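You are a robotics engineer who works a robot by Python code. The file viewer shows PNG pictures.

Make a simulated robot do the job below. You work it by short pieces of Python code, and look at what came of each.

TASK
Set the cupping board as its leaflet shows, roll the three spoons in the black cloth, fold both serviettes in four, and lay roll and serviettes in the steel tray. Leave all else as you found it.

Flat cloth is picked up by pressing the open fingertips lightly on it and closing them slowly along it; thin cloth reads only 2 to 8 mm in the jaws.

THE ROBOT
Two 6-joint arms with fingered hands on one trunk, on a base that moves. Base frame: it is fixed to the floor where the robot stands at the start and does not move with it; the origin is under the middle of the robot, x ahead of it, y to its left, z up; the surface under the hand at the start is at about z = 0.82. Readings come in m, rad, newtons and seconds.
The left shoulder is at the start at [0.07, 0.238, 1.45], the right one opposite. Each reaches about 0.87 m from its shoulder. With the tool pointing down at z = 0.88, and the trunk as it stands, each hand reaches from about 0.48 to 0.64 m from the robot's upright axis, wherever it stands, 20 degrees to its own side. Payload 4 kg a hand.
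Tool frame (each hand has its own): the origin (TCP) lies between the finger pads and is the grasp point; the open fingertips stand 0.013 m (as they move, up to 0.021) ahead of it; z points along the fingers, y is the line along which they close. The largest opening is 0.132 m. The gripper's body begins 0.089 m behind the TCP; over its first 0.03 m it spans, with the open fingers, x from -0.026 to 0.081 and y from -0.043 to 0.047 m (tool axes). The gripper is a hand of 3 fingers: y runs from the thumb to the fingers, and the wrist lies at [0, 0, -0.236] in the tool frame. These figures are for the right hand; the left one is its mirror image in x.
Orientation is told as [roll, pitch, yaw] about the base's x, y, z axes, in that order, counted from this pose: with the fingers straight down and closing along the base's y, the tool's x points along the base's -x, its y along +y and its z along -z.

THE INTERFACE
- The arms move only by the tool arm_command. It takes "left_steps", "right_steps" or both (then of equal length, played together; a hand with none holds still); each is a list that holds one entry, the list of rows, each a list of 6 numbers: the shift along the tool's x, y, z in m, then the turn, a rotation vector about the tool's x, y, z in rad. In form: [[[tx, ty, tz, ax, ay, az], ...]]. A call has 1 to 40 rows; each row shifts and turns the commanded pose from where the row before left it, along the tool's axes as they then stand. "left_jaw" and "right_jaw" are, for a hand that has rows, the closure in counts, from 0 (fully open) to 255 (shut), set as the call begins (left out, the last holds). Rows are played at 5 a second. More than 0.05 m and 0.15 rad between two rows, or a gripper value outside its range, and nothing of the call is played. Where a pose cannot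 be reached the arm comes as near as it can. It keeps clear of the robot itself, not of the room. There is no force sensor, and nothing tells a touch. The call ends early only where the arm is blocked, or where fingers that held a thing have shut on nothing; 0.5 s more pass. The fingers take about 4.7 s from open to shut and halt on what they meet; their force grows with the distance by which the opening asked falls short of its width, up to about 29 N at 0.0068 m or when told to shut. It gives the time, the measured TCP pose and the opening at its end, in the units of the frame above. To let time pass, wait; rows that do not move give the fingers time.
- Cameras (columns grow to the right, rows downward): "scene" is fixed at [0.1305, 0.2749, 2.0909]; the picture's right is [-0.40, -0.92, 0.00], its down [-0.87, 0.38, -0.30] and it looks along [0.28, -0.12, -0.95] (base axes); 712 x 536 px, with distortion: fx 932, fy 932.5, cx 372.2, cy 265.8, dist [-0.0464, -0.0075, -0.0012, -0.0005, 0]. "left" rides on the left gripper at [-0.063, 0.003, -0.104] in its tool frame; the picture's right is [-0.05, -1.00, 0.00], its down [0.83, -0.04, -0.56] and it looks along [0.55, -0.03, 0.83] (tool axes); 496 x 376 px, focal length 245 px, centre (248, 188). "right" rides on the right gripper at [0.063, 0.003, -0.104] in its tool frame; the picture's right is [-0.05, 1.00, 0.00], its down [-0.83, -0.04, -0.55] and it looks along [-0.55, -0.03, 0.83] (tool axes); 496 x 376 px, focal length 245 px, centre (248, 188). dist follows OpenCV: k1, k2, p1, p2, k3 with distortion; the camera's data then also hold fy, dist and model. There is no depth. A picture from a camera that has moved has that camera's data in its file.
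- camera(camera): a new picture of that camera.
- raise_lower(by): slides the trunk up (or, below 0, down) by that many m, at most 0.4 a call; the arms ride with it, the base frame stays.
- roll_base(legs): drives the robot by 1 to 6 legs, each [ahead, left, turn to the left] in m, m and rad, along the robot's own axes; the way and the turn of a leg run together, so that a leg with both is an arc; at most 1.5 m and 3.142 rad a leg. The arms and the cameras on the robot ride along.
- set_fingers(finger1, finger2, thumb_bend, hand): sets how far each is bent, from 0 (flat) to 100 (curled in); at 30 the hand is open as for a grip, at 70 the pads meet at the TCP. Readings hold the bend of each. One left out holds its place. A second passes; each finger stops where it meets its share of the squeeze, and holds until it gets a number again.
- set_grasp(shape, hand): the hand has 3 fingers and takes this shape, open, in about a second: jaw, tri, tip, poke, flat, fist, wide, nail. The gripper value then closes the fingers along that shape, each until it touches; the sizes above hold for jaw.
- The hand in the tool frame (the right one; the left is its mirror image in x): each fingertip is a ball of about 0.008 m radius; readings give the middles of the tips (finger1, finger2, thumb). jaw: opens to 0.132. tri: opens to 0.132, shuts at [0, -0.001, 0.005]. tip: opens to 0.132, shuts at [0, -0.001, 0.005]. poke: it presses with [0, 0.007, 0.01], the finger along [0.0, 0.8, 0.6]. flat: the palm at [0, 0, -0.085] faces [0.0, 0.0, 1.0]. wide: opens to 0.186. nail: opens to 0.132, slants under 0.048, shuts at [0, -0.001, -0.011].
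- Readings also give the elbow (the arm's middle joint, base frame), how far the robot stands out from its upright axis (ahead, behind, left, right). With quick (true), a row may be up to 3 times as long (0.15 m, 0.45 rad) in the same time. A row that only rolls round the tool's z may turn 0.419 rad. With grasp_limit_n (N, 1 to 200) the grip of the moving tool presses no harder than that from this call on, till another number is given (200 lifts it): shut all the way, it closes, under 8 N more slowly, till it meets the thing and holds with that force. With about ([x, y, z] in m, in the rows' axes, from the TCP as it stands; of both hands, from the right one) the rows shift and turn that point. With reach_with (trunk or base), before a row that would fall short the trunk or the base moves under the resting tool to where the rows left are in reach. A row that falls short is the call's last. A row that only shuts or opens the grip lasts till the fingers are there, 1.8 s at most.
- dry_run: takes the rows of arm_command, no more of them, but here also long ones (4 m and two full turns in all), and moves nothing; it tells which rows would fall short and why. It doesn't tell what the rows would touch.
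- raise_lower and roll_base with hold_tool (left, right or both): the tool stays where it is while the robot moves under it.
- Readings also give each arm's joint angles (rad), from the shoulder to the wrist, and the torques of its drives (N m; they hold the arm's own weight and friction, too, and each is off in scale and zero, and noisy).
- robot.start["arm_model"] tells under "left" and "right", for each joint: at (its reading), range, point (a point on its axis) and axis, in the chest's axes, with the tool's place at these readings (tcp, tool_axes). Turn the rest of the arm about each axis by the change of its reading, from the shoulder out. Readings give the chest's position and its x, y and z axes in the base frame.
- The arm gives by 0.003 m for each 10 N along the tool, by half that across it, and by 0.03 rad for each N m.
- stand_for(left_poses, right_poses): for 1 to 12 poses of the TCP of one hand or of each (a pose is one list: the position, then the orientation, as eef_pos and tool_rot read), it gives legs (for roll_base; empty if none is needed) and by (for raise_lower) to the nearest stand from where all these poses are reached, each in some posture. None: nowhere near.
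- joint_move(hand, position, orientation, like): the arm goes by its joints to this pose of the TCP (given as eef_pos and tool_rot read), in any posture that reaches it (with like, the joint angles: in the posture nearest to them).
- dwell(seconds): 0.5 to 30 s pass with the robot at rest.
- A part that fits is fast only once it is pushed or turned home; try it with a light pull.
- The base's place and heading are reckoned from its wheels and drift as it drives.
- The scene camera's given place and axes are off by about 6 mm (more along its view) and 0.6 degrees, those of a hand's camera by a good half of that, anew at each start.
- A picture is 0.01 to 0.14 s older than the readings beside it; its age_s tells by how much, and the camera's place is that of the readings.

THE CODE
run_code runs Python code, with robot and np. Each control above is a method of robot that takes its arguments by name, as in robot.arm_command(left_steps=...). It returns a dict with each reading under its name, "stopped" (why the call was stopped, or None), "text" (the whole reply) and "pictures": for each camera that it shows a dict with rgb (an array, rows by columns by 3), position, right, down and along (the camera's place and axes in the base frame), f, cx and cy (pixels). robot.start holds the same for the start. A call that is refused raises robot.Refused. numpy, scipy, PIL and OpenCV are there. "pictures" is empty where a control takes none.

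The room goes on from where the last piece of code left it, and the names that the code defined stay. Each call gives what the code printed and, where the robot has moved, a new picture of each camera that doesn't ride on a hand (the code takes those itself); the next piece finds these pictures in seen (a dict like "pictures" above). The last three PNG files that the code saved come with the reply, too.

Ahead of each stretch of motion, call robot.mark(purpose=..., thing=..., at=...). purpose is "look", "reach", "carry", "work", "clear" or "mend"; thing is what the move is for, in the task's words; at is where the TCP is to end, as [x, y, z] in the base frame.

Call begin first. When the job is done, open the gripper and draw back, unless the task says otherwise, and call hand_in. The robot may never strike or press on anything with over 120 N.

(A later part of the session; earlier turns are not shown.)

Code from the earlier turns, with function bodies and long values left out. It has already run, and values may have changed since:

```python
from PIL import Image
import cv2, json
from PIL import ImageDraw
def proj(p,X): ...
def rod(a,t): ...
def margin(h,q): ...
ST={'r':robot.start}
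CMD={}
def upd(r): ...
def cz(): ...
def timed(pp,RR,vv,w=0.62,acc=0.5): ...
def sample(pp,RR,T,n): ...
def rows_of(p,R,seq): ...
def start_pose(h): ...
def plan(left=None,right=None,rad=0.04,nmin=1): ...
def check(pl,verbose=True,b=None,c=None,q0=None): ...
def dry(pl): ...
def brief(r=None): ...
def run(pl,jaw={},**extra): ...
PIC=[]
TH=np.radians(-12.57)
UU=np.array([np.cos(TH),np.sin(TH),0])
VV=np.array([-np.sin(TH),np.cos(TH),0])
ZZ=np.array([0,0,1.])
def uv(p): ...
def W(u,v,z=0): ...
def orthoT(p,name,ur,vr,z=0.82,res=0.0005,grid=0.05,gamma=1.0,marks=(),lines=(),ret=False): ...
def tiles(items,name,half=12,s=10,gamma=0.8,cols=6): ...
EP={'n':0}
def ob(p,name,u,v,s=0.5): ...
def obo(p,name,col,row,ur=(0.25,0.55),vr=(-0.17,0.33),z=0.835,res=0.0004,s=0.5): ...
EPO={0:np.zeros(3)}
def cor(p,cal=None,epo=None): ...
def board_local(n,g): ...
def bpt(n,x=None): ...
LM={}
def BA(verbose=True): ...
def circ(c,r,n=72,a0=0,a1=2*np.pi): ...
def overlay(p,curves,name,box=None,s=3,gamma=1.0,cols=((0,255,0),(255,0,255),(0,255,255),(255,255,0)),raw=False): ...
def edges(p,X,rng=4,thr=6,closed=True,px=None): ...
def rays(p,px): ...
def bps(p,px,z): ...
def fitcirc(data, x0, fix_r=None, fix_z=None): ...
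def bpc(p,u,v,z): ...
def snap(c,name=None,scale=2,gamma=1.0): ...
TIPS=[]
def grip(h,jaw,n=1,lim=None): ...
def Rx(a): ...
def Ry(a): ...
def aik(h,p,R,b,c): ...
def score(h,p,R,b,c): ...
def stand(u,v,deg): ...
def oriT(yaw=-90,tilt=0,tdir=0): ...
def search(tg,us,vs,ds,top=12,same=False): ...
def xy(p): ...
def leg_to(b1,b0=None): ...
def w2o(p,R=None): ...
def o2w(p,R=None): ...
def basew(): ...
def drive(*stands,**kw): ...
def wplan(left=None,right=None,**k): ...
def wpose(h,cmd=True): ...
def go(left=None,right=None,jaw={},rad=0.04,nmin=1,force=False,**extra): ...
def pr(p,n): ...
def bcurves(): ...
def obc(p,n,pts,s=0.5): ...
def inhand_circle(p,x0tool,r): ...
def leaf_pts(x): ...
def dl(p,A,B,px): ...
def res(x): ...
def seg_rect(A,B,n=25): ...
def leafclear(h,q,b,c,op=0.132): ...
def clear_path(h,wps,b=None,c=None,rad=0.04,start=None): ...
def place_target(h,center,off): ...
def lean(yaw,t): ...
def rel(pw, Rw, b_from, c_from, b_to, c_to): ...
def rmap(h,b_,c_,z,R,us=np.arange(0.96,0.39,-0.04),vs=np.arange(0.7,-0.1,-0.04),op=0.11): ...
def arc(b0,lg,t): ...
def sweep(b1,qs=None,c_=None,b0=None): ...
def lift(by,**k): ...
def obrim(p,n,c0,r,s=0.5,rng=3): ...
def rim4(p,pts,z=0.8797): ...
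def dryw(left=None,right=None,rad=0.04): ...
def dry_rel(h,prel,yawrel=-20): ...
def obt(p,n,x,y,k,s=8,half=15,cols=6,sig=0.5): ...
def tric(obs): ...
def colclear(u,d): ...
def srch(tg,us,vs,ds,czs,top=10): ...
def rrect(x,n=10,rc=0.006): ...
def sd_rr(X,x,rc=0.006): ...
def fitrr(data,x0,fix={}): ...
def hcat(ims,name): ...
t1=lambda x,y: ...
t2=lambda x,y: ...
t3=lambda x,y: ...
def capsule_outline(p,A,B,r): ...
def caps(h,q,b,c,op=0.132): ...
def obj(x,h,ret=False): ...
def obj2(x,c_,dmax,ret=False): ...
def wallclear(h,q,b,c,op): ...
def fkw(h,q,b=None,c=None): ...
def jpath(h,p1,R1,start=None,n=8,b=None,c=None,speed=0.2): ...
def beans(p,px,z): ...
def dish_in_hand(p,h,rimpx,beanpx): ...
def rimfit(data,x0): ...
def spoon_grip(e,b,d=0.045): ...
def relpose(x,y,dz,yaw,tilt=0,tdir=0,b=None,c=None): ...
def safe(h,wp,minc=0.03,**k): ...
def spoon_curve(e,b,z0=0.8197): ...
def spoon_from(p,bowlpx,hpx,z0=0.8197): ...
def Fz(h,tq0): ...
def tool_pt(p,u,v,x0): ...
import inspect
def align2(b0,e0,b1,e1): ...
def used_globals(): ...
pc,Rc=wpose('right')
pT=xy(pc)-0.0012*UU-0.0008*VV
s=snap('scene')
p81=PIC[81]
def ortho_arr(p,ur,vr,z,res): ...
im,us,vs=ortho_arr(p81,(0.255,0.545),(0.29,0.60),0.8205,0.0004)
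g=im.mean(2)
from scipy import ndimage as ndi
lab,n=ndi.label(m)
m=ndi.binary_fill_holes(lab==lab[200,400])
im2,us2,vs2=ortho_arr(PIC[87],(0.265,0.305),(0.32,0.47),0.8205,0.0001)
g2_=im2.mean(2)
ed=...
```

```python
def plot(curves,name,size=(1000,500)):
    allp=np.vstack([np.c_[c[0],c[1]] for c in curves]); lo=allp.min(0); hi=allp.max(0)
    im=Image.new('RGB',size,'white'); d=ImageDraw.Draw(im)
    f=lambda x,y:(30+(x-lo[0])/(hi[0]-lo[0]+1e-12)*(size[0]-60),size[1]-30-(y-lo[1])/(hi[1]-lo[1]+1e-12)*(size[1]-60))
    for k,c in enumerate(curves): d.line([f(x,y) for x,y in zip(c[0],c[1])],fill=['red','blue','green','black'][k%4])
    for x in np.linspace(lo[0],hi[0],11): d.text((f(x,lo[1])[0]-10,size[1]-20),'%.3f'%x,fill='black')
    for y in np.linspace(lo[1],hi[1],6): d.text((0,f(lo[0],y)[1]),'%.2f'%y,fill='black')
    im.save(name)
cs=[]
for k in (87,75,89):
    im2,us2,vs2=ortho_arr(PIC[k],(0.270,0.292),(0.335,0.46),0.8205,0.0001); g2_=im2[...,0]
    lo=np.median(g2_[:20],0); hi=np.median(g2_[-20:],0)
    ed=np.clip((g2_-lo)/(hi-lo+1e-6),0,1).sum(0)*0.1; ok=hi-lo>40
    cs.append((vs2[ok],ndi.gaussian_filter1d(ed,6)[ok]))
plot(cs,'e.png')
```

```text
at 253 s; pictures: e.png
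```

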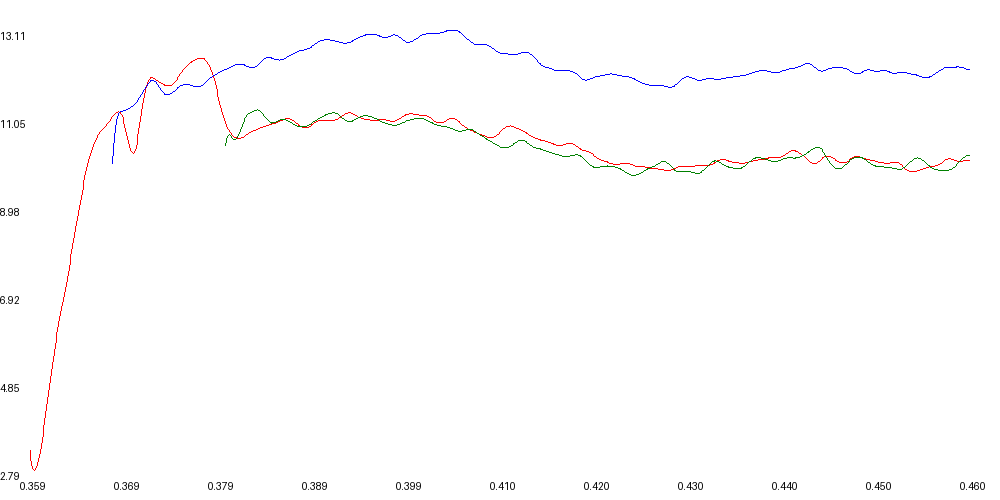

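```python
pc,Rc=wpose('right'); pS=W(0.3688,0.4265,0); pS=xy(pS)
robot.mark(purpose='reach',thing='spoons',at=(pS+0.8185*ZZ).tolist())
r=go(right=[(pS+0.840*ZZ,Rc,0.03),(pS+0.8185*ZZ,Rc,0.025)],jaw={'right':216},rad=0.002)
a=snap('right','a.png',2,0.6); s=snap('scene'); overlay(s,[],'s.png',box=(150,320,290,400),s=6,gamma=0.8); print(uv(wpose('right',False)[0]))
```

```text
right at [0.4428 0.3646 0.8191] err mm [ 1.4 -0.1  0.6] deg 0.37 open 0.0198 bend [70.0, 70.0, 53.0] cz 1.3052
pic right 93
pic scene 94
[0.3702 0.4266]
at 255 s; pictures: scene, a.png, s.png
```

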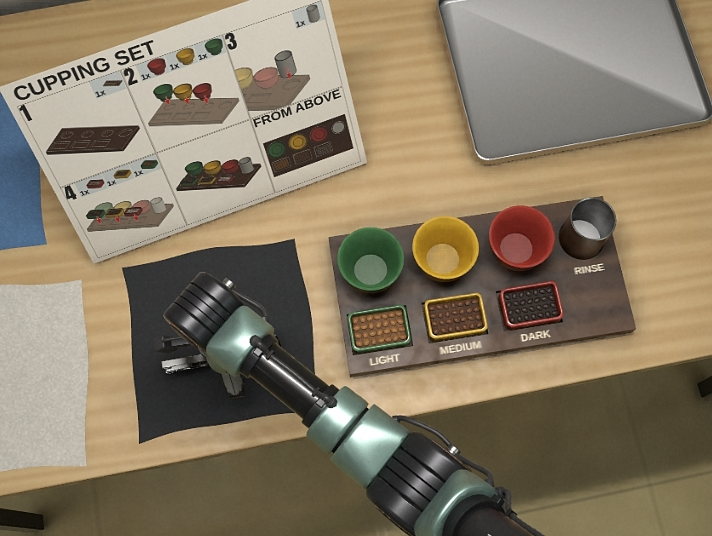

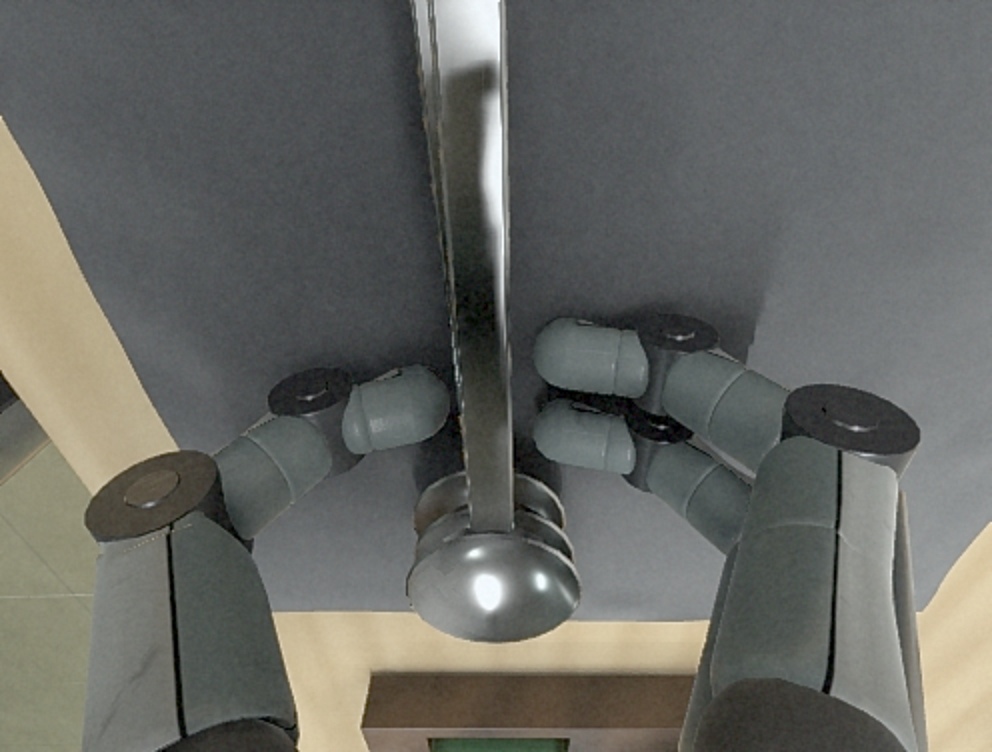

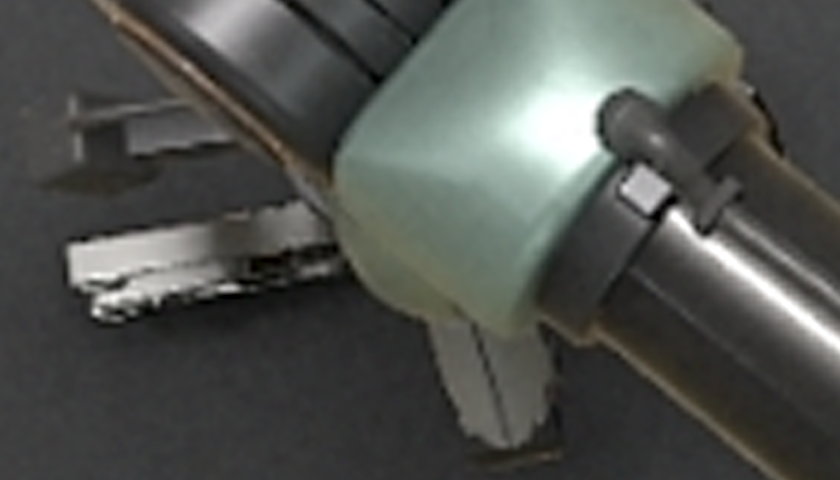

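```python
r=grip('right',255,1,lim=4)
a0=snap('right')
robot.mark(purpose='carry',thing='spoons',at=(pS+0.036*UU+0.819*ZZ).tolist())
r=go(right=[(pS+0.001*UU+0.8208*ZZ,Rc,0.01),(pS+0.011*UU+0.8210*ZZ,Rc,0.02)],rad=0.001)
a=snap('right'); s=snap('scene')
hcat([overlay(k,[],None,box=(150,100,350,340),s=3,gamma=0.6) for k in (a0,a)],'a.png')
hcat([overlay(k,[],None,box=(110,230,340,450),s=3,gamma=0.7) for k in (PIC[94],s)],'s.png'); print(uv(wpose('right',False)[0]))
```

```text
grip right t 256.3 open 0.0068 bend [73.0, 74.0, 57.0] tips [[0.0116, 0.0109, -0.0116], [-0.0118, 0.0098, -0.0107], [0.0002, -0.0126, -0.0118]] None
pic right 95
  right at [0.4533 0.3626 0.8219] err mm [ 1.1 -0.1  0.9] deg 0.37 open 0.0057 bend [74.0, 74.0, 89.0] cz 1.3052
pic right 96
pic scene 97
[0.3809 0.4266]
at 257 s; pictures: scene, a.png, s.png
```

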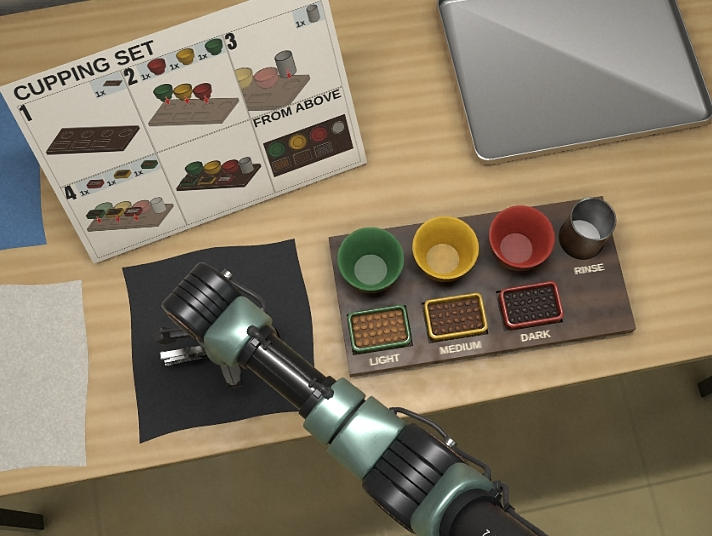

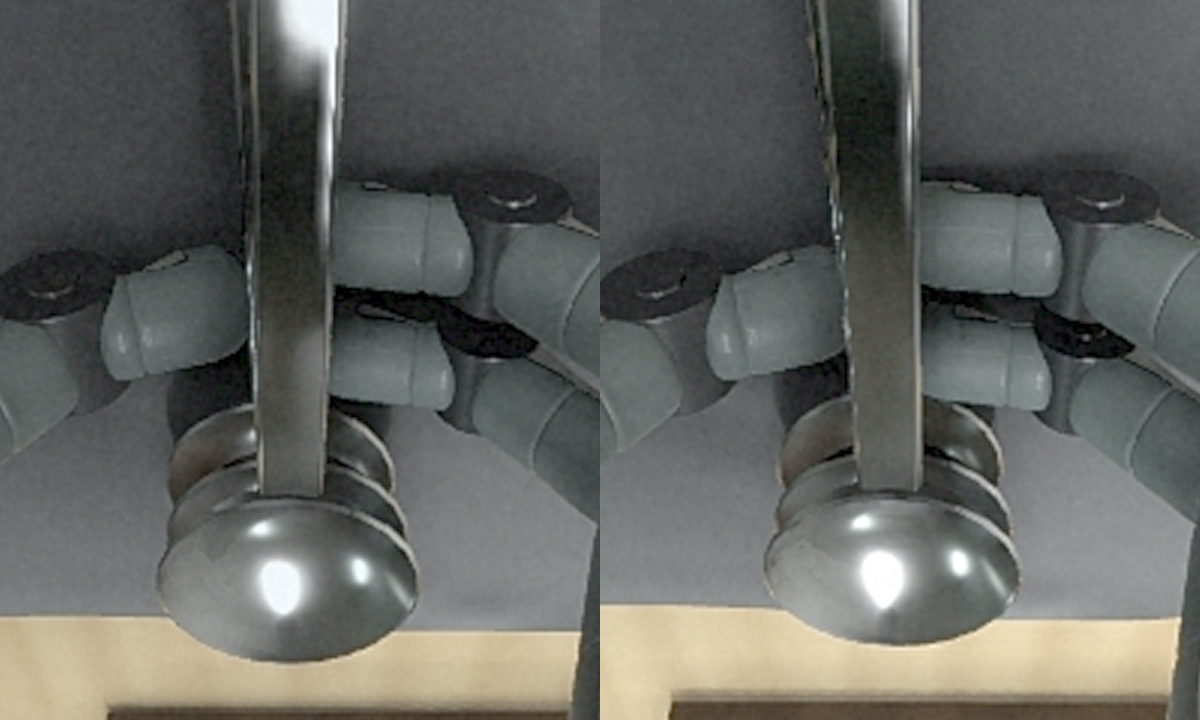

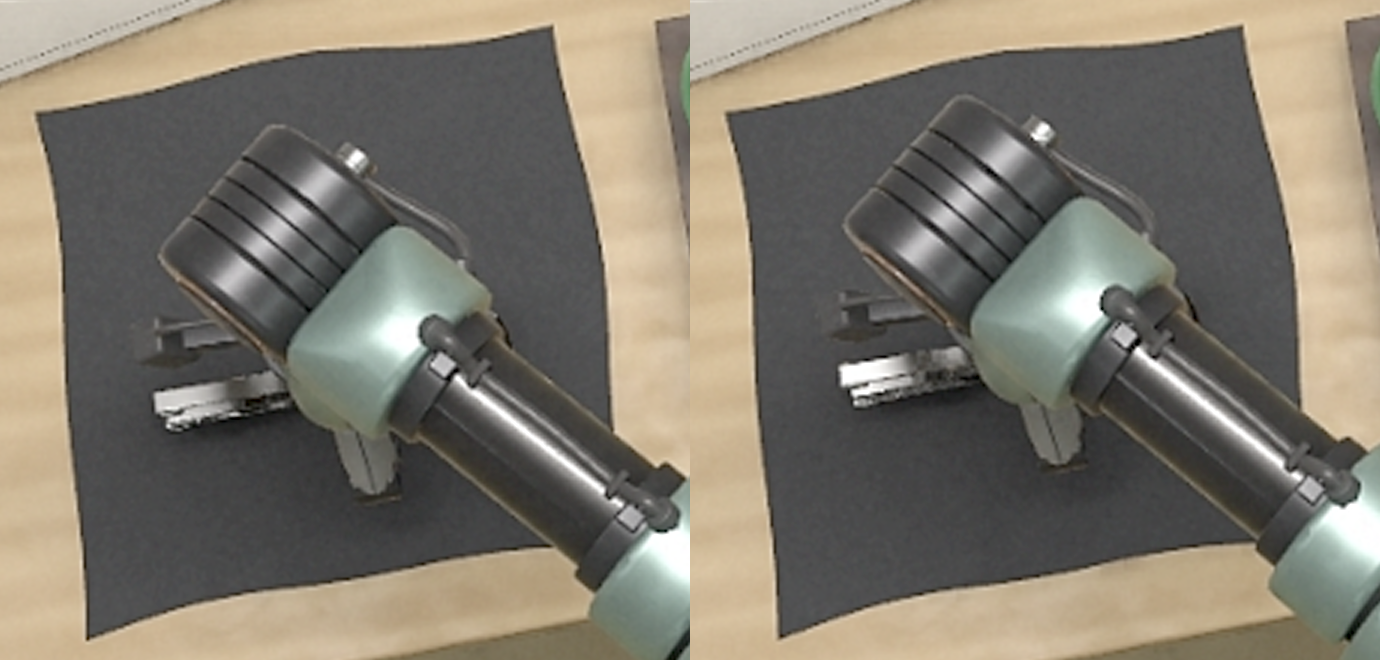

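```python
r=go(right=[(pS+0.014*UU+0.8228*ZZ,Rc,0.015),(pS+0.0365*UU+0.8228*ZZ,Rc,0.025),(pS+0.0375*UU+0.8190*ZZ,Rc,0.012)],rad=0.002)
a0=a; a=snap('right'); s=snap('scene')
hcat([overlay(k,[],None,box=(150,100,350,340),s=3,gamma=0.6) for k in (a0,a)],'a.png')
hcat([overlay(k,[],None,box=(110,230,340,450),s=3,gamma=0.7) for k in (PIC[94],s)],'s.png'); print(uv(wpose('right',False)[0]))
```

```text
right at [0.4792 0.3583 0.8221] err mm [0.9 0.4 3.1] deg 0.21 open 0.0048 bend [74.0, 74.0, 89.0] cz 1.3053
pic right 98
pic scene 99
[0.4071 0.4271]
at 259 s; pictures: scene, a.png, s.png
```

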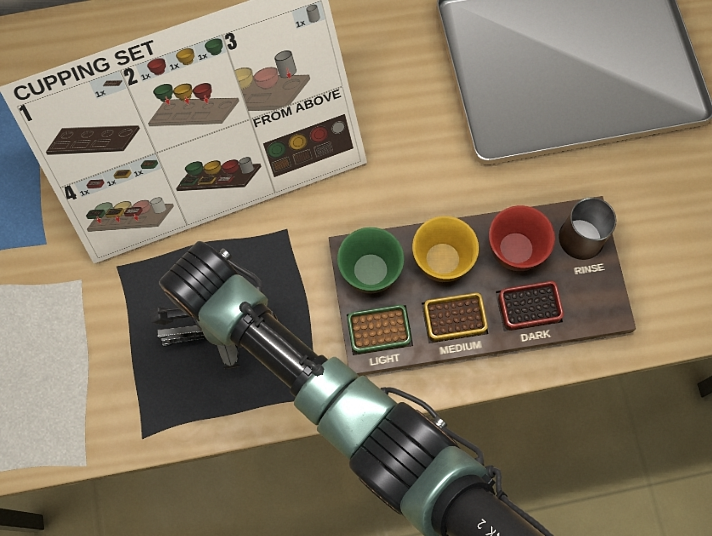

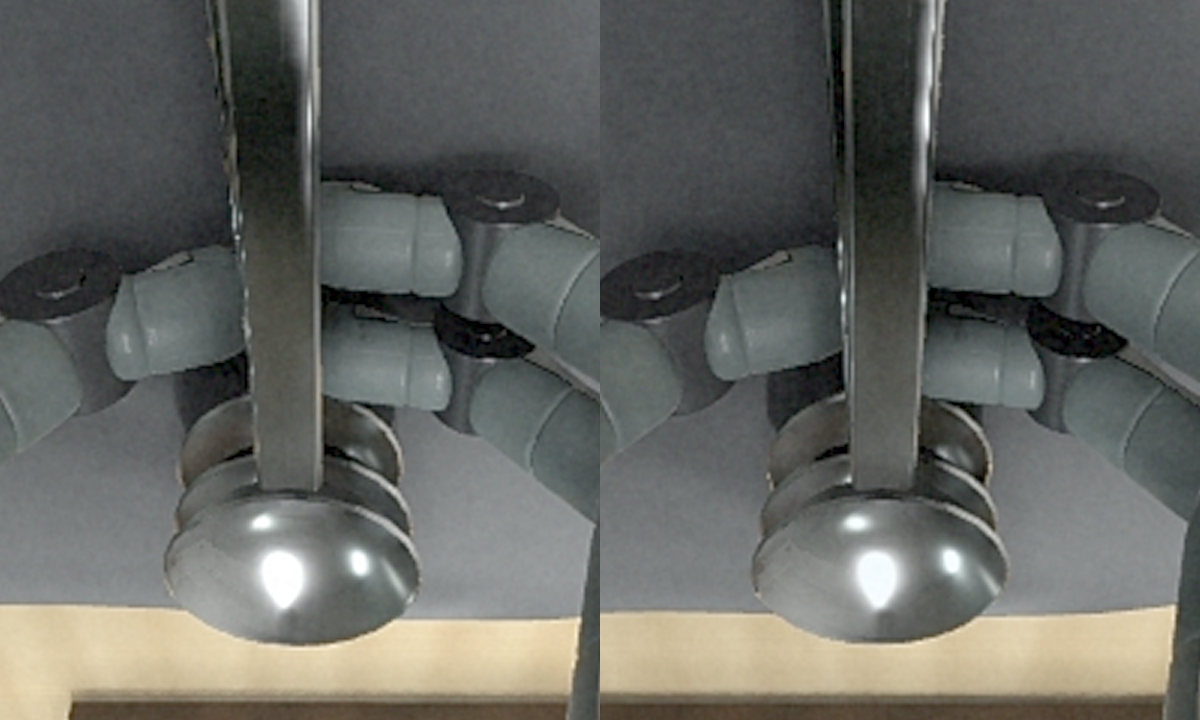

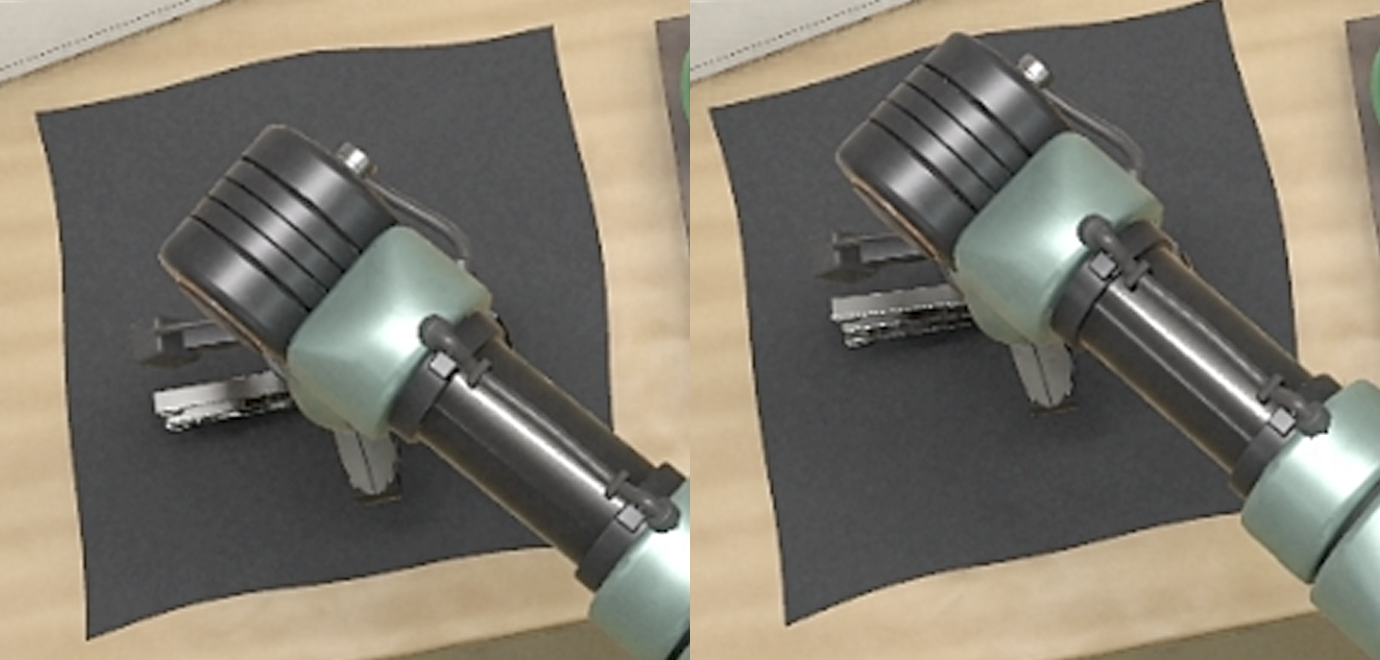

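```python
def outline(p,ur=(0.255,0.57),vr=(0.29,0.60),thr=95):
    im,us,vs=ortho_arr(p,ur,vr,0.8205,0.0004); return im,us,vs
orthoT(cor(s),'o.png',(0.255,0.57),(0.28,0.62),z=0.8205,res=0.0004,grid=0.02,gamma=0.7)
print(ST['r']['right_joint torques'] if 'right_joint torques' in ST['r'] else [k for k in ST['r'] if 'torq' in k])
```

```text
[15.35, 1.98, 0.16, 4.37, -0.16, 0.38, -0.03]
at 259 s; pictures: o.png
```

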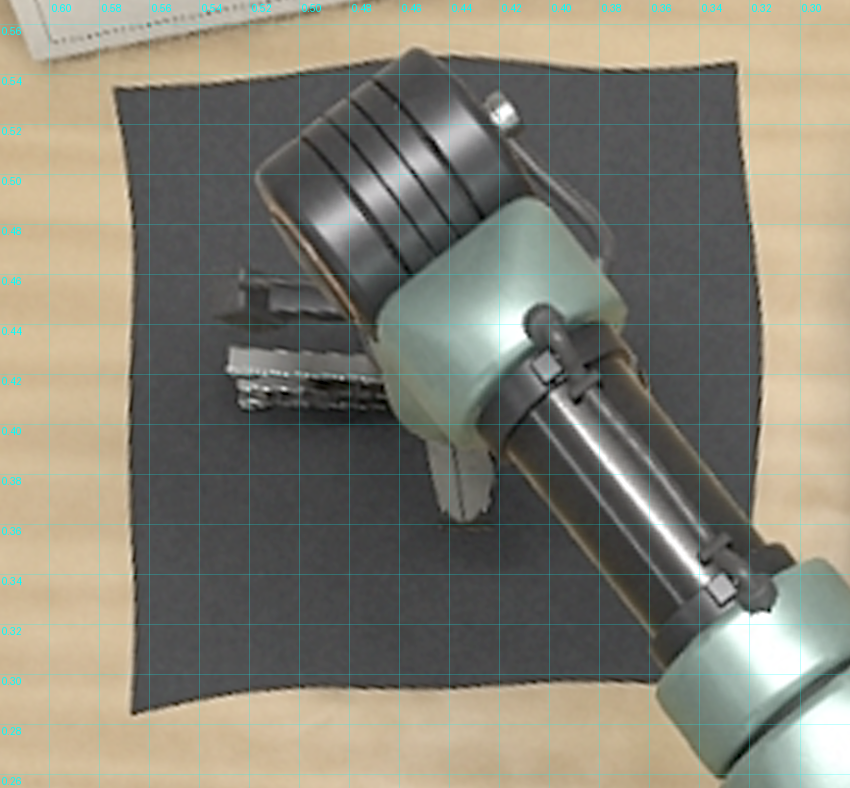

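```python
pE=pS+0.0375*UU
robot.mark(purpose='clear',thing='spoons',at=(pE+0.90*ZZ).tolist())
r=go(right=[(pE+0.8215*ZZ,Rc,0.01)],jaw={'right':208},nmin=5)
a=snap('right')
print(ST['r']['right_opening'])
r=go(right=[(pE+0.002*VV+0.85*ZZ,Rc,0.06),(pE+0.003*VV+0.885*ZZ,Rc,0.1)],rad=0.005)
b_=snap('right'); s=snap('scene')
hcat([overlay(k,[],None,box=(150,20,350,340),s=3,gamma=0.6) for k in (a,b_)],'a.png')
```

```text
right at [0.4796 0.3577 0.8222] err mm [ 1.3 -0.2  0.7] deg 0.37 open 0.0231 bend [69.0, 68.0, 51.0] cz 1.3052
pic right 100
0.0231
  right at [0.4803 0.3607 0.8857] err mm [ 1.5 -0.1  0.7] deg 0.37 open 0.0231 bend [69.0, 68.0, 51.0] cz 1.3052
pic right 101
pic scene 102
at 263 s; pictures: scene, a.png
```

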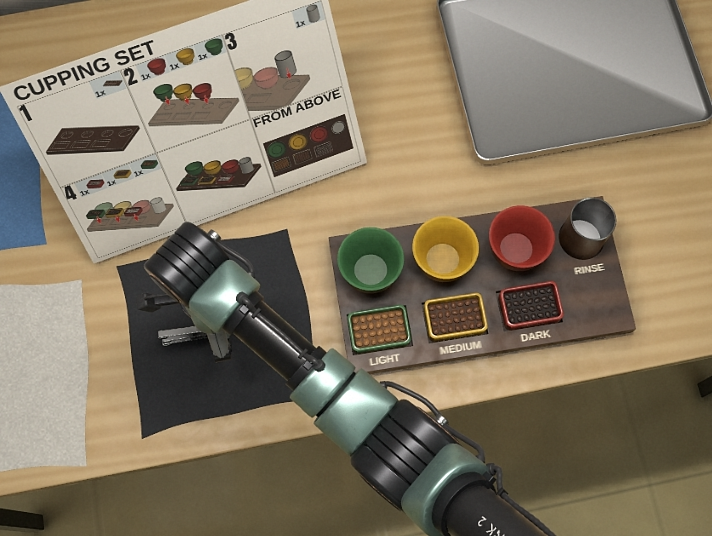

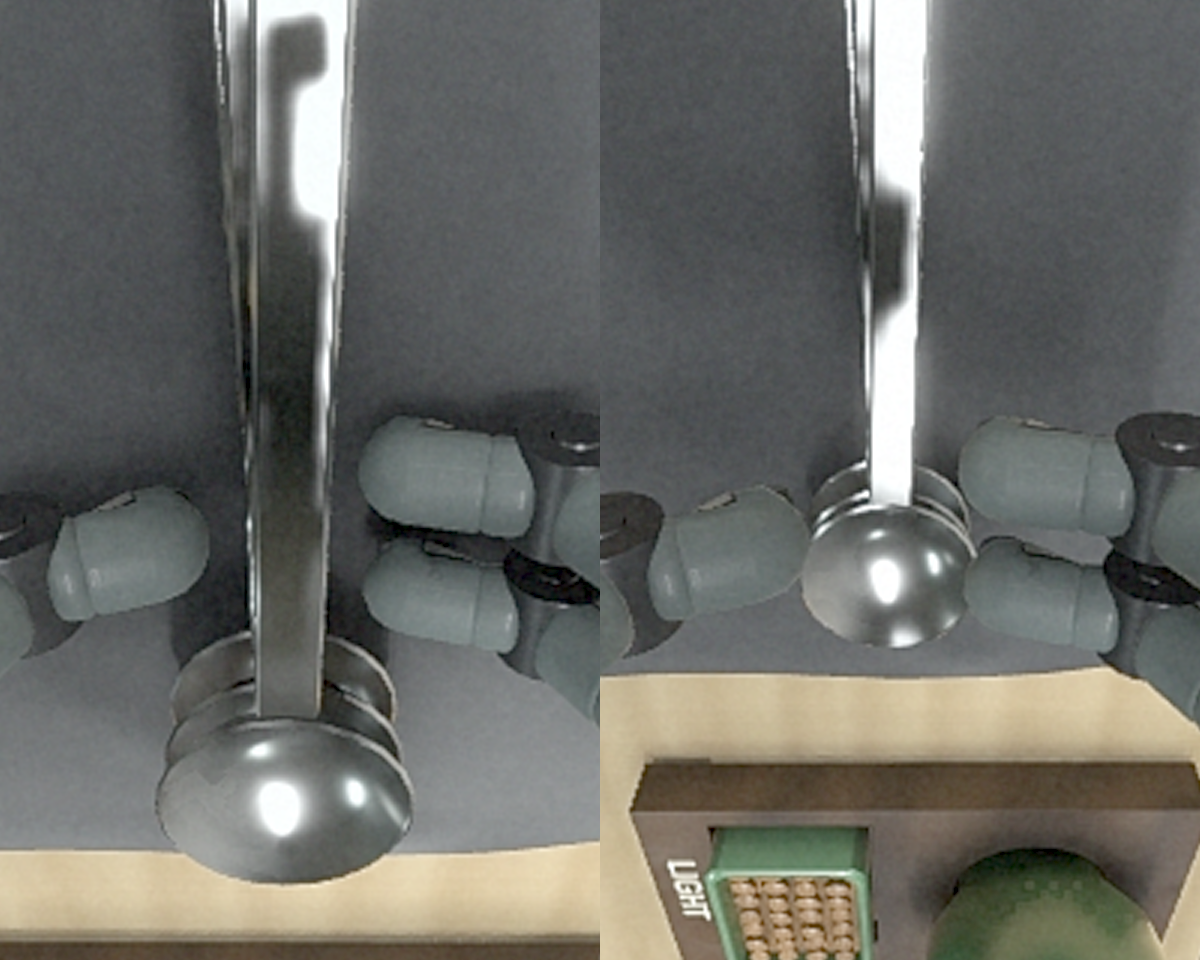

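```python
for t in TIPS:
    if t[1]=='jaw': print(t[0],t[2],t[3],t[4],np.round(np.array(t[5])*1000,1).tolist())
print(ST['r']['left_fingertips'],ST['r']['left_shape'])
def RH(h,lean_,pitch=0,yaw=-90):
    # closing along u; fingers lean inward by lean_; pitch>0: wrist toward the far side (far fingers go down)
    sg=1 if h=='right' else -1
    return rod(VV,np.radians(pitch))@oriT(yaw,lean_,90*sg)
print(RH('right',10,20)[:,2]@np.c_[UU,VV,ZZ])
def minlean(h,p,b,c,mg=0.02,pitch=0):
    for l in np.arange(0,30,0.25):
        q=aik(h,p,RH(h,l,pitch),np.array(b),c)
        if q is not None and margin(h,q).min()>=mg: return l,q
    return None,None
for c in (1.45,1.48):
  for ub in (-0.23,-0.21,-0.19,-0.17,-0.15):
    b=stand(ub,0.446,0); out=[]
    for (u,z,pi) in ((0.315,0.834,0),(0.28,0.84,0),(0.372,0.869,0),(0.372,0.869,15)):
        l,q=minlean('right',W(u,0.343,z),b,c,pitch=pi); out.append((l,None if q is None else q[3].round(2)))
    print(c,ub,[(float(x) if x is not None else None,float(y) if y is not None else None) for x,y in out])
```

```text
right 255 0.0766 [47.0, 47.0, 47.0] [[11.0, 45.8, 5.2], [-11.8, 45.4, 5.5], [0.4, -47.4, 4.4]]
right 40 0.1104 [37.0, 36.0, 37.0] [[11.6, 63.0, 4.7], [-12.1, 63.3, 5.1], [0.2, -64.4, 3.7]]
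right 255 0.0752 [48.0, 48.0, 47.0] [[12.6, 43.7, 5.4], [-11.8, 44.4, 5.0], [0.2, -49.1, 3.6]]
right 40 0.1091 [36.0, 36.0, 38.0] [[12.1, 63.0, 5.7], [-11.6, 63.3, 5.0], [0.6, -65.1, 3.8]]
right 255 0.0774 [47.0, 47.0, 46.0] [[12.0, 46.0, 6.2], [-11.9, 45.1, 4.4], [-0.8, -49.1, 4.5]]
right 40 0.1109 [36.0, 36.0, 37.0] [[11.7, 63.0, 4.9], [-12.5, 62.7, 5.0], [0.8, -65.8, 4.9]]
right 80 0.0873 [43.0, 43.0, 44.0] [[11.6, 52.5, 5.3], [-12.6, 53.1, 5.6], [0.1, -54.6, 4.5]]
right 80 0.0944 [41.0, 41.0, 41.0] [[11.6, 55.2, 5.4], [-11.7, 56.8, 5.1], [-0.1, -54.6, 4.0]]
left 255 0.073 [49.0, 49.0, 47.0] [[-11.9, 43.0, 5.4], [12.4, 42.7, 5.3], [0.2, -50.2, 4.0]]
left 255 0.0744 [48.0, 48.0, 47.0] [[-11.8, 43.8, 5.2], [11.6, 43.5, 5.9], [-0.1, -48.6, 4.5]]
right 255 0.0088 [70.0, 70.0, 67.0] [[11.9, 9.4, 4.6], [-12.4, 8.8, 3.9], [0.2, -12.8, 3.9]]
[[-0.0118, 0.0535, 0.005], [0.0121, 0.0532, 0.0048], [0.0001, -0.0519, 0.0045]] fingers
[-0.3368  0.1736 -0.9254]
1.45 -0.23 [(11.0, 0.7), (13.5, 1.0), (None, None), (None, None)]
1.45 -0.21 [(12.5, 0.87), (14.75, 1.11), (10.25, 0.58), (None, None)]
1.45 -0.19 [(13.5, 0.99), (15.75, 1.2), (11.75, 0.79), (None, None)]
1.45 -0.17 [(14.5, 1.1), (16.75, 1.29), (13.0, 0.94), (None, None)]
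1.45 -0.15 [(15.75, 1.2), (17.5, 1.37), (14.25, 1.07), (10.0, 0.5)]
1.48 -0.23 [(9.25, 0.34), (12.0, 0.82), (None, None), (None, None)]
1.48 -0.21 [(10.75, 0.65), (13.25, 0.95), (None, None), (None, None)]
1.48 -0.19 [(12.0, 0.82), (14.25, 1.06), (10.25, 0.56), (None, None)]
1.48 -0.17 [(13.0, 0.95), (15.25, 1.15), (11.5, 0.77), (None, None)]
1.48 -0.15 [(14.0, 1.05), (16.0, 1.24), (12.75, 0.92), (None, None)]
at 263 s; pictures: none, as the robot has not moved
```

```python
SA=stand(-0.19,0.446,0); CA=1.48
sweep(SA,c_=CA)
def tipsw(h,p,R,op):
    w=op/2+0.008; sx=1 if h=='right' else -1
    T=np.array([[0.012*sx,w,0.005],[-0.012*sx,w,0.005],[0,-w-0.001,0.0042]])
    return p+T@R.T
def levelpitch(h,lean_,op,yaw=-90):
    f=lambda pi:(lambda T:T[2,2]-T[:2,2].min())(tipsw(h,np.zeros(3),RH(h,lean_,pi,yaw),op))
    from scipy.optimize import brentq
    return brentq(f,-15,15)
for h in ('left','right'):
    pi=levelpitch(h,12.5,0.022); print(h,pi)
    for op in (0.028,0.022,0.012,0.004):
        T=tipsw(h,np.zeros(3),RH(h,12.5,pi),op); print('  ',op,(T@np.c_[UU,VV,ZZ]*1000).round(1).tolist())
PA={'left':W(0.305,0.560,0.885),'right':W(0.31,0.332,0.885)}
for h in PA:
    st=rel(*wpose(h),basew(),cz(),np.array(SA),CA); print(h,uv(st[0]),st[0][2])
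    try: safe(h,[((st[0]+PA[h])/2+0.01*ZZ,RH(h,8,-2),0.2),(PA[h],RH(h,12.5,-4),0.2)],b=np.array(SA),c=CA,start=st)
    except AssertionError as e: print('fail',e)
```

```text
base [-0.257  0.212] col 0.472 | l tcp [-0.15  0.74] z 1.11 leaf (0.748, 'f1') wall 1.12 | r tcp [0.41 0.42] z 1.06 leaf (0.172, 'f1') wall 0.51
base [-0.259  0.253] col 0.489 | l tcp [-0.09  0.76] z 1.11 leaf (0.692, 'f1') wall 1.05 | r tcp [0.43 0.38] z 1.06 leaf (0.165, 'f1') wall 0.49
base [-0.255  0.295] col 0.500 | l tcp [-0.02  0.77] z 1.11 leaf (0.632, 'f1') wall 0.98 | r tcp [0.44 0.33] z 1.06 leaf (0.164, 'f1') wall 0.48
base [-0.246  0.335] col 0.506 | l tcp [0.05 0.78] z 1.11 leaf (0.57, 'f1') wall 0.90 | r tcp [0.45 0.28] z 1.06 leaf (0.169, 'f1') wall 0.47
base [-0.232  0.375] col 0.506 | l tcp [0.12 0.78] z 1.11 leaf (0.504, 'f1') wall 0.83 | r tcp [0.45 0.23] z 1.06 leaf (0.182, 'f1') wall 0.48
base [-0.214  0.412] col 0.501 | l tcp [0.18 0.77] z 1.11 leaf (0.437, 'f1') wall 0.76 | r tcp [0.45 0.18] z 1.06 leaf (0.202, 'f1') wall 0.49
base [-0.19   0.446] col 0.491 | l tcp [0.25 0.75] z 1.11 leaf (0.369, 'f1') wall 0.69 | r tcp [0.43 0.13] z 1.06 leaf (0.238, 'f1') wall 0.51
left -4.950796329791252
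   0.028 [[22.1, -12.8, -0.4], [22.6, 10.6, -5.6], [-22.6, -0.9, -6.1]]
   0.022 [[19.1, -12.8, -0.6], [19.6, 10.6, -5.8], [-19.6, -0.9, -5.8]]
   0.012 [[14.1, -12.8, -1.1], [14.6, 10.6, -6.2], [-14.6, -0.9, -5.4]]
   0.004 [[10.2, -12.8, -1.4], [10.6, 10.6, -6.6], [-10.6, -0.9, -5.0]]
right -4.950796329791251
   0.028 [[22.1, 12.8, -0.4], [22.6, -10.6, -5.6], [-22.6, 0.9, -6.1]]
   0.022 [[19.1, 12.8, -0.6], [19.6, -10.6, -5.8], [-19.6, 0.9, -5.8]]
   0.012 [[14.1, 12.8, -1.1], [14.6, -10.6, -6.2], [-14.6, 0.9, -5.4]]
   0.004 [[10.2, 12.8, -1.4], [10.6, -10.6, -6.6], [-10.6, 0.9, -5.0]]
left [0.2528 0.7518] 1.1089000000000002
left rows 11 margin 0.01 leaflet (0.158, 'f1', [0.305, 0.56])
right [0.4362 0.1375] 1.0598
right rows 12 margin 0.02 leaflet (0.192, 'f1', [0.327, 0.306])
at 263 s; pictures: none, as the robot has not moved
```

```python
robot.mark(purpose='reach',thing='black cloth',at=W(0.315,0.342,0.834).tolist())
upd(robot.set_grasp(shape='jaw',hand='right')); CMD.clear()
lift(CA-cz()); drive(SA)
wps={}
for h in PA:
    st=wpose(h); wps[h]=[((st[0]+PA[h])/2+0.01*ZZ,RH(h,8,-2),0.2),(PA[h],RH(h,12.5,-4.5),0.2)]; safe(h,wps[h])
r=go(left=wps['left'],right=wps['right'],jaw={'left':205,'right':205},nmin=17,grasp_limit_n=200)
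l_=snap('left'); a=snap('right'); s=snap('scene'); brief()
overlay(l_,bcurves(),'l.png',s=2,gamma=0.6); overlay(a,bcurves(),'a.png',s=2,gamma=0.6)
```

```text
trunk 1.4794 None [-0.926, 0.014]
legs [[ 0.154  0.197 -0.775]] stopped None now [-0.1911  0.4471] deg 1.1 ep 17 t 270.0
left rows 11 margin -0.01 leaflet (0.158, 'f1', [0.305, 0.56])
Traceback (most recent call last):
  File "code141", line 6, in <module>
    st=wpose(h); wps[h]=[((st[0]+PA[h])/2+0.01*ZZ,RH(h,8,-2),0.2),(PA[h],RH(h,12.5,-4.5),0.2)]; safe(h,wps[h])
                                                                                                ~~~~^^^^^^^^^^
  File "code90", line 21, in safe
    print(h,'rows',len(seq),'margin %.2f'%mg,'leaflet',min(cl)); assert min(cl)[0]>=minc and mg>0
                                                                        ^^^^^^^^^^^^^^^^^^^^^^^^^
AssertionError
at 270 s; pictures: scene
```

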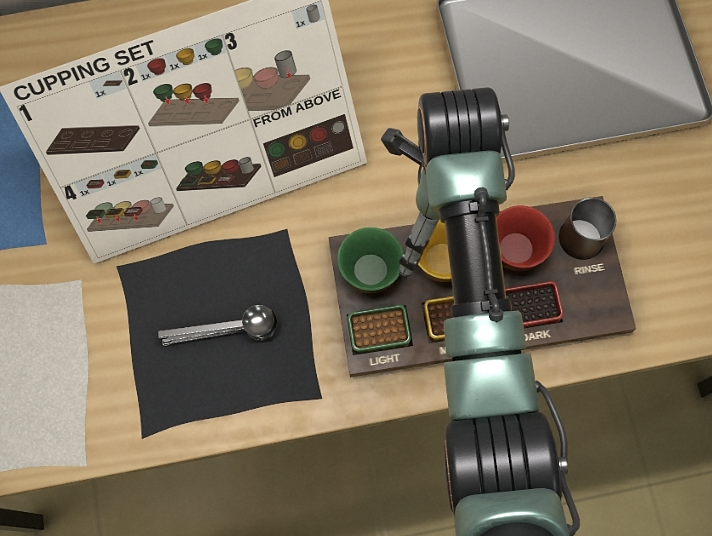

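```python
l_=snap('left'); a=snap('right'); s=snap('scene'); brief()
overlay(l_,[bcurves()[0],[LM[k] for k in ('wFR','wNR','wFL','wNL','bNL','bNR','lI','lJ')]],'l.png',s=2,gamma=0.6); overlay(a,bcurves(),'a.png',s=2,gamma=0.6)
orthoT(cor(s),'o.png',(0.255,0.57),(0.28,0.62),z=0.8205,res=0.0004,grid=0.02,gamma=0.7); S_A=s
```

```text
pic left 103
pic right 104
pic scene 105
t 270.0 stopped None base [-0.1054, 0.4869, -0.164] cz 1.4794 out [0.7, 0.26, 0.42, 0.38]
  left [0.3812, 0.7116, 1.1086] [0.585, -0.124, -1.396] open 0.0909 bend [43.0, 43.0, 42.0] q [-0.25, 0.368, 0.0, 2.358, 0.157, -1.506, 0.618]
  right [0.4578, 0.0748, 1.0602] [0.0, 0.0, -2.499] open 0.132 bend [30.0, 30.0, 29.0] q [0.747, 0.148, 0.0, 1.011, 0.11, -1.759, 0.679]
at 270 s; pictures: l.png, a.png, o.png
```

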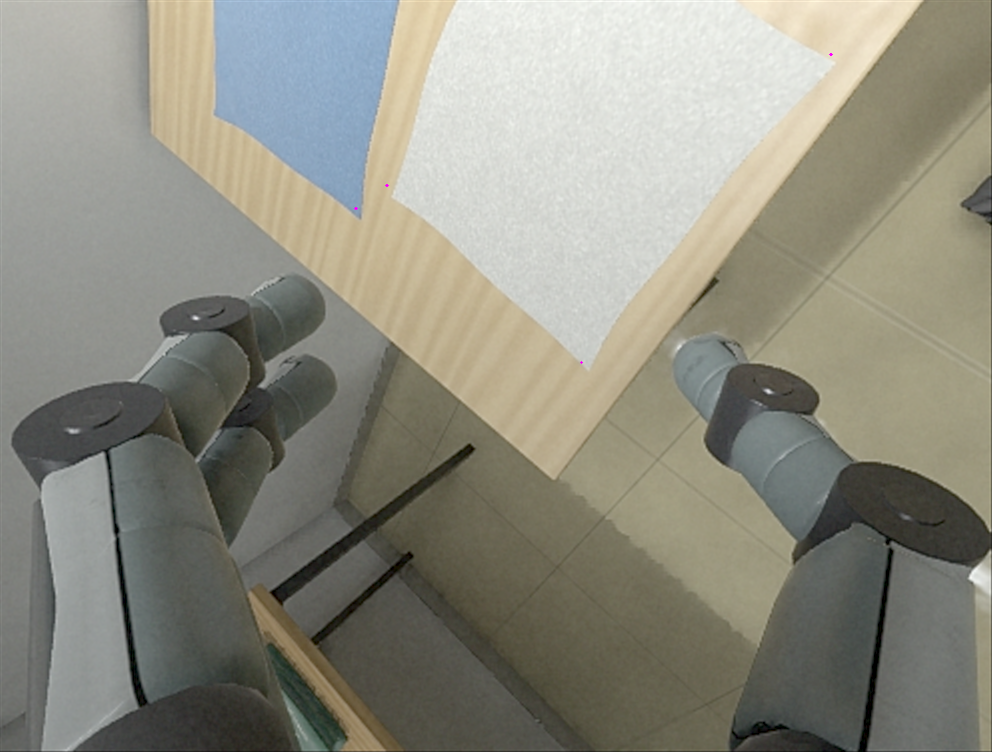

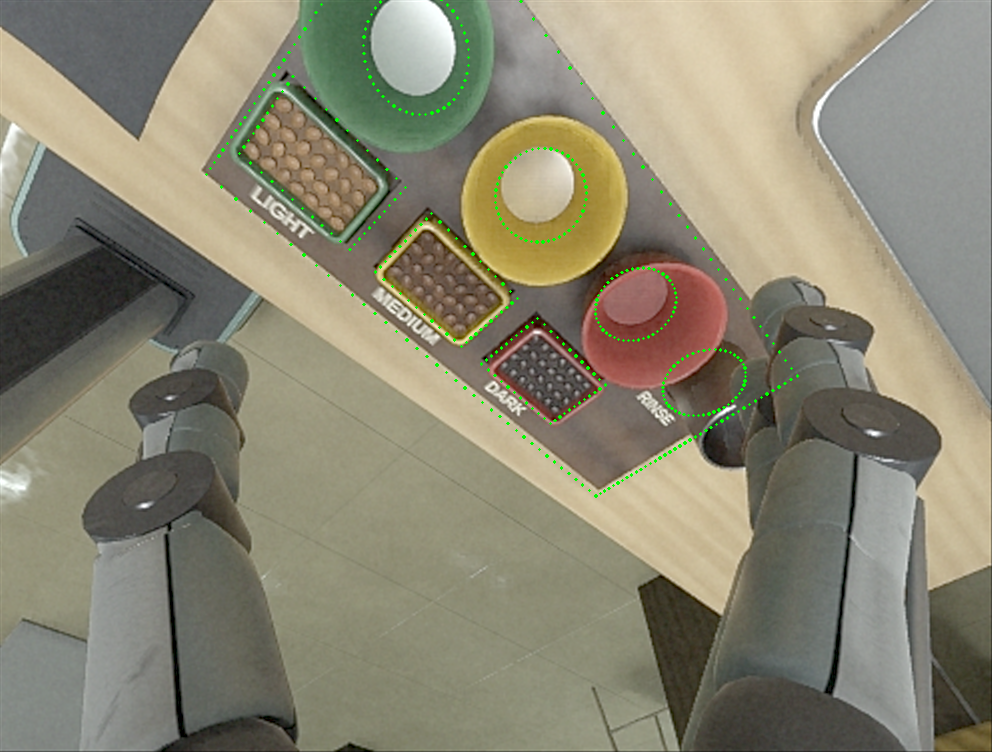

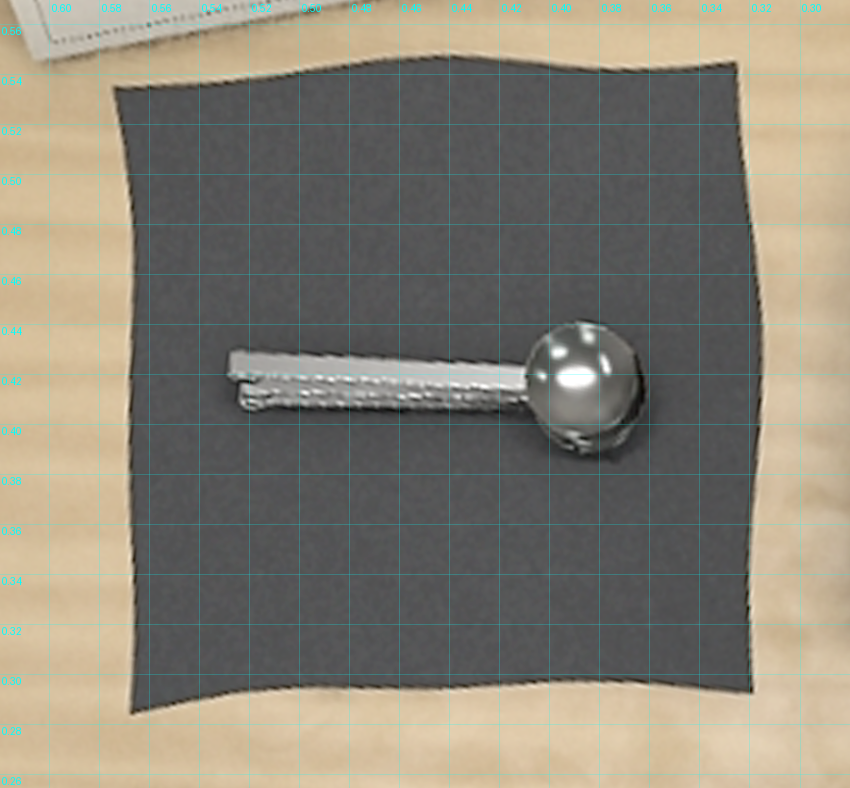

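```python
ob(a,'BNL',203/2,171/2); ob(a,'BNR',598/2,489/2); ob(a,'R1FL',286/2,72/2,0.7); ob(a,'R1FR',401/2,182/2,0.7)
ob(l_,'wNR',835/2,63/2,0.7); ob(l_,'wNL',590/2,370/2,0.7); ob(l_,'wFL',393/2,198/2,0.7); ob(l_,'bNL',361/2,219/2,0.7)
old=EPO[EP['n']].copy(); BA(False); print(old,EPO[EP['n']],uv(basew()),np.degrees(basew()[2]-TH))
for p_,k,px in ((a,'BNL',(101.5,85.5)),(a,'BNR',(299,244.5)),(l_,'wNR',(417.5,31.5)),(l_,'wNL',(295,185)),(l_,'wFL',(196.5,99)),(l_,'bNL',(180.5,109.5))):
    X=LM[k] if k in LM else bpt(k); print(k,(proj(cor(p_),X[None])[0]-px).round(1),uv(X),X[2].round(4))
print('kNR by right cam',uv(bps(a,np.array([[139/2,140/2]]),0.8205)[0]))
LM['bFL']=bps(l_,np.array([[216/2,116/2]]),0.8205)[0]; print('bFL',uv(LM.pop('bFL')))
for h,v in (('left',0.548),('right',0.339)):
    print(h,[minlean(h,W(u,v,z),basew(),cz(),pitch=pi,mg=0.015)[0] for (u,z,pi) in ((0.31,0.834,-5),(0.322,0.834,-5),(0.287,0.836,-5),(0.335,0.872,0),(0.372,0.869,0),(0.385,0.869,0))])
```

```text
[ 0.0162 -0.0089 -0.0363] [ 0.0199 -0.0052 -0.0511] [-0.1883  0.4515] 0.24766174397631804
BNL [-0.6  0.2] [0.3142 0.2753] 0.8411
BNR [0.4 1.3] [ 0.3012 -0.1247] 0.8411
wNR [0.6 0.1] [0.2622 0.6462] 0.8201
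wNL [-0.4  0.3] [0.2779 0.906 ] 0.8207
wFL [-0.6 -0.6] [0.5414 0.8868] 0.8204
bNL [-0.   0.1] [0.5727 0.9305] 0.8205
kNR by right cam [0.2934 0.3186]
bFL [0.8334 0.944 ]
left [np.float64(14.75), np.float64(14.25), np.float64(16.0), np.float64(14.25), np.float64(11.75), np.float64(10.5)]
right [np.float64(10.0), np.float64(9.5), np.float64(11.5), np.float64(9.5), np.float64(6.75), np.float64(5.75)]
at 270 s; pictures: none, as the robot has not moved
```

```python
LN={'left':15.0,'right':10.25}
def pinch_pose(h,u,v,lean_,op,zb=0.8195,yaw=-90):
    # TCP pose with thumb and outer finger level, their undersides at zb
    R=RH(h,lean_,levelpitch(h,lean_,op*0.85,yaw),yaw); T=tipsw(h,np.zeros(3),R,op*0.85)
    return W(u,v,zb+0.008-T[:,2].min()),R
PP={'left':pinch_pose('left',0.313,0.547,LN['left'],0.024),'right':pinch_pose('right',0.319,0.340,LN['right'],0.024)}
wps={}
for h in PP:
    p,R=PP[h]; print(h,p); st=wpose(h); sg=1 if h=='left' else -1
    wps[h]=[(p+0.5*(st[0]-p)+0.01*ZZ,RH(h,LN[h]*0.7,-2),0.2),(p+0.06*ZZ+sg*0.012*VV,R,0.2),(p+0.02*ZZ,R,0.1)]; safe(h,wps[h])
r=go(left=wps['left'],right=wps['right'],jaw={'left':209,'right':209},nmin=18,grasp_limit_n=200)
l_=snap('left'); a=snap('right'); s=snap('scene'); brief()
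def contacts(h,p,R,op): 
    T=tipsw(h,p,R,op); T[:,2]=0.8205; return T
overlay(l_,[contacts('left',*PP['left'],0.024)],'l.png',s=2,gamma=0.6); overlay(a,[contacts('right',*PP['right'],0.024),bcurves()[0]],'a.png',s=2,gamma=0.6)
TQ0={h:np.array(r[h+'_joint torques']) for h in PP}
```

```text
left [0.4245 0.4658 0.8335]
left rows 12 margin 0.01 leaflet (0.144, 'f1', [0.313, 0.547])
right [0.3853 0.2624 0.8331]
right rows 13 margin 0.01 leaflet (0.176, 'f1', [0.319, 0.34])
left rows 18 err 0.0000 margins [0.92 0.01 0.18 2.65 0.26 2.42] min elbow z 1.161 jump 0.11 q [ 0.26 -0.17  0.    1.07  0.1  -1.23 -0.01]
right rows 18 err 0.0001 margins [1.41 0.01 0.97 2.73 0.26 2.34] min elbow z 1.181 jump 0.08 q [ 0.29 -0.16  0.    1.04  0.02 -1.25  0.03]
left hand would fall short: row 18 (row 18: the arm would meet the robot's body; short by 0.005 m and 0.0 rad; no clear posture reaches the last pose from here; it does with the base 0.0 m ahead and -0.1 to the left; it does with the tool turned by [-0.209, -0.14, 0.035] rad about the base axes; with reach_with the robot looks for a place from which the rows are in reach)
left fingertips at the last pose, as now bent (base frame): [[0.455, 0.475, 0.858], [0.46, 0.498, 0.852], [0.354, 0.504, 0.845]]
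right fingertips at the last pose, as now bent (base frame): [[0.451, 0.292, 0.855], [0.447, 0.269, 0.851], [0.302, 0.305, 0.843]]
Traceback (most recent call last):
  File "code144", line 11, in <module>
    r=go(left=wps['left'],right=wps['right'],jaw={'left':209,'right':209},nmin=18,grasp_limit_n=200)
  File "code16", line 29, in go
    check(pl); print(r['text']); raise RuntimeError('not in reach')
                                 ^^^^^^^^^^^^^^^^^^^^^^^^^^^^^^^^^^
RuntimeError: not in reach
at 270 s; pictures: scene
```

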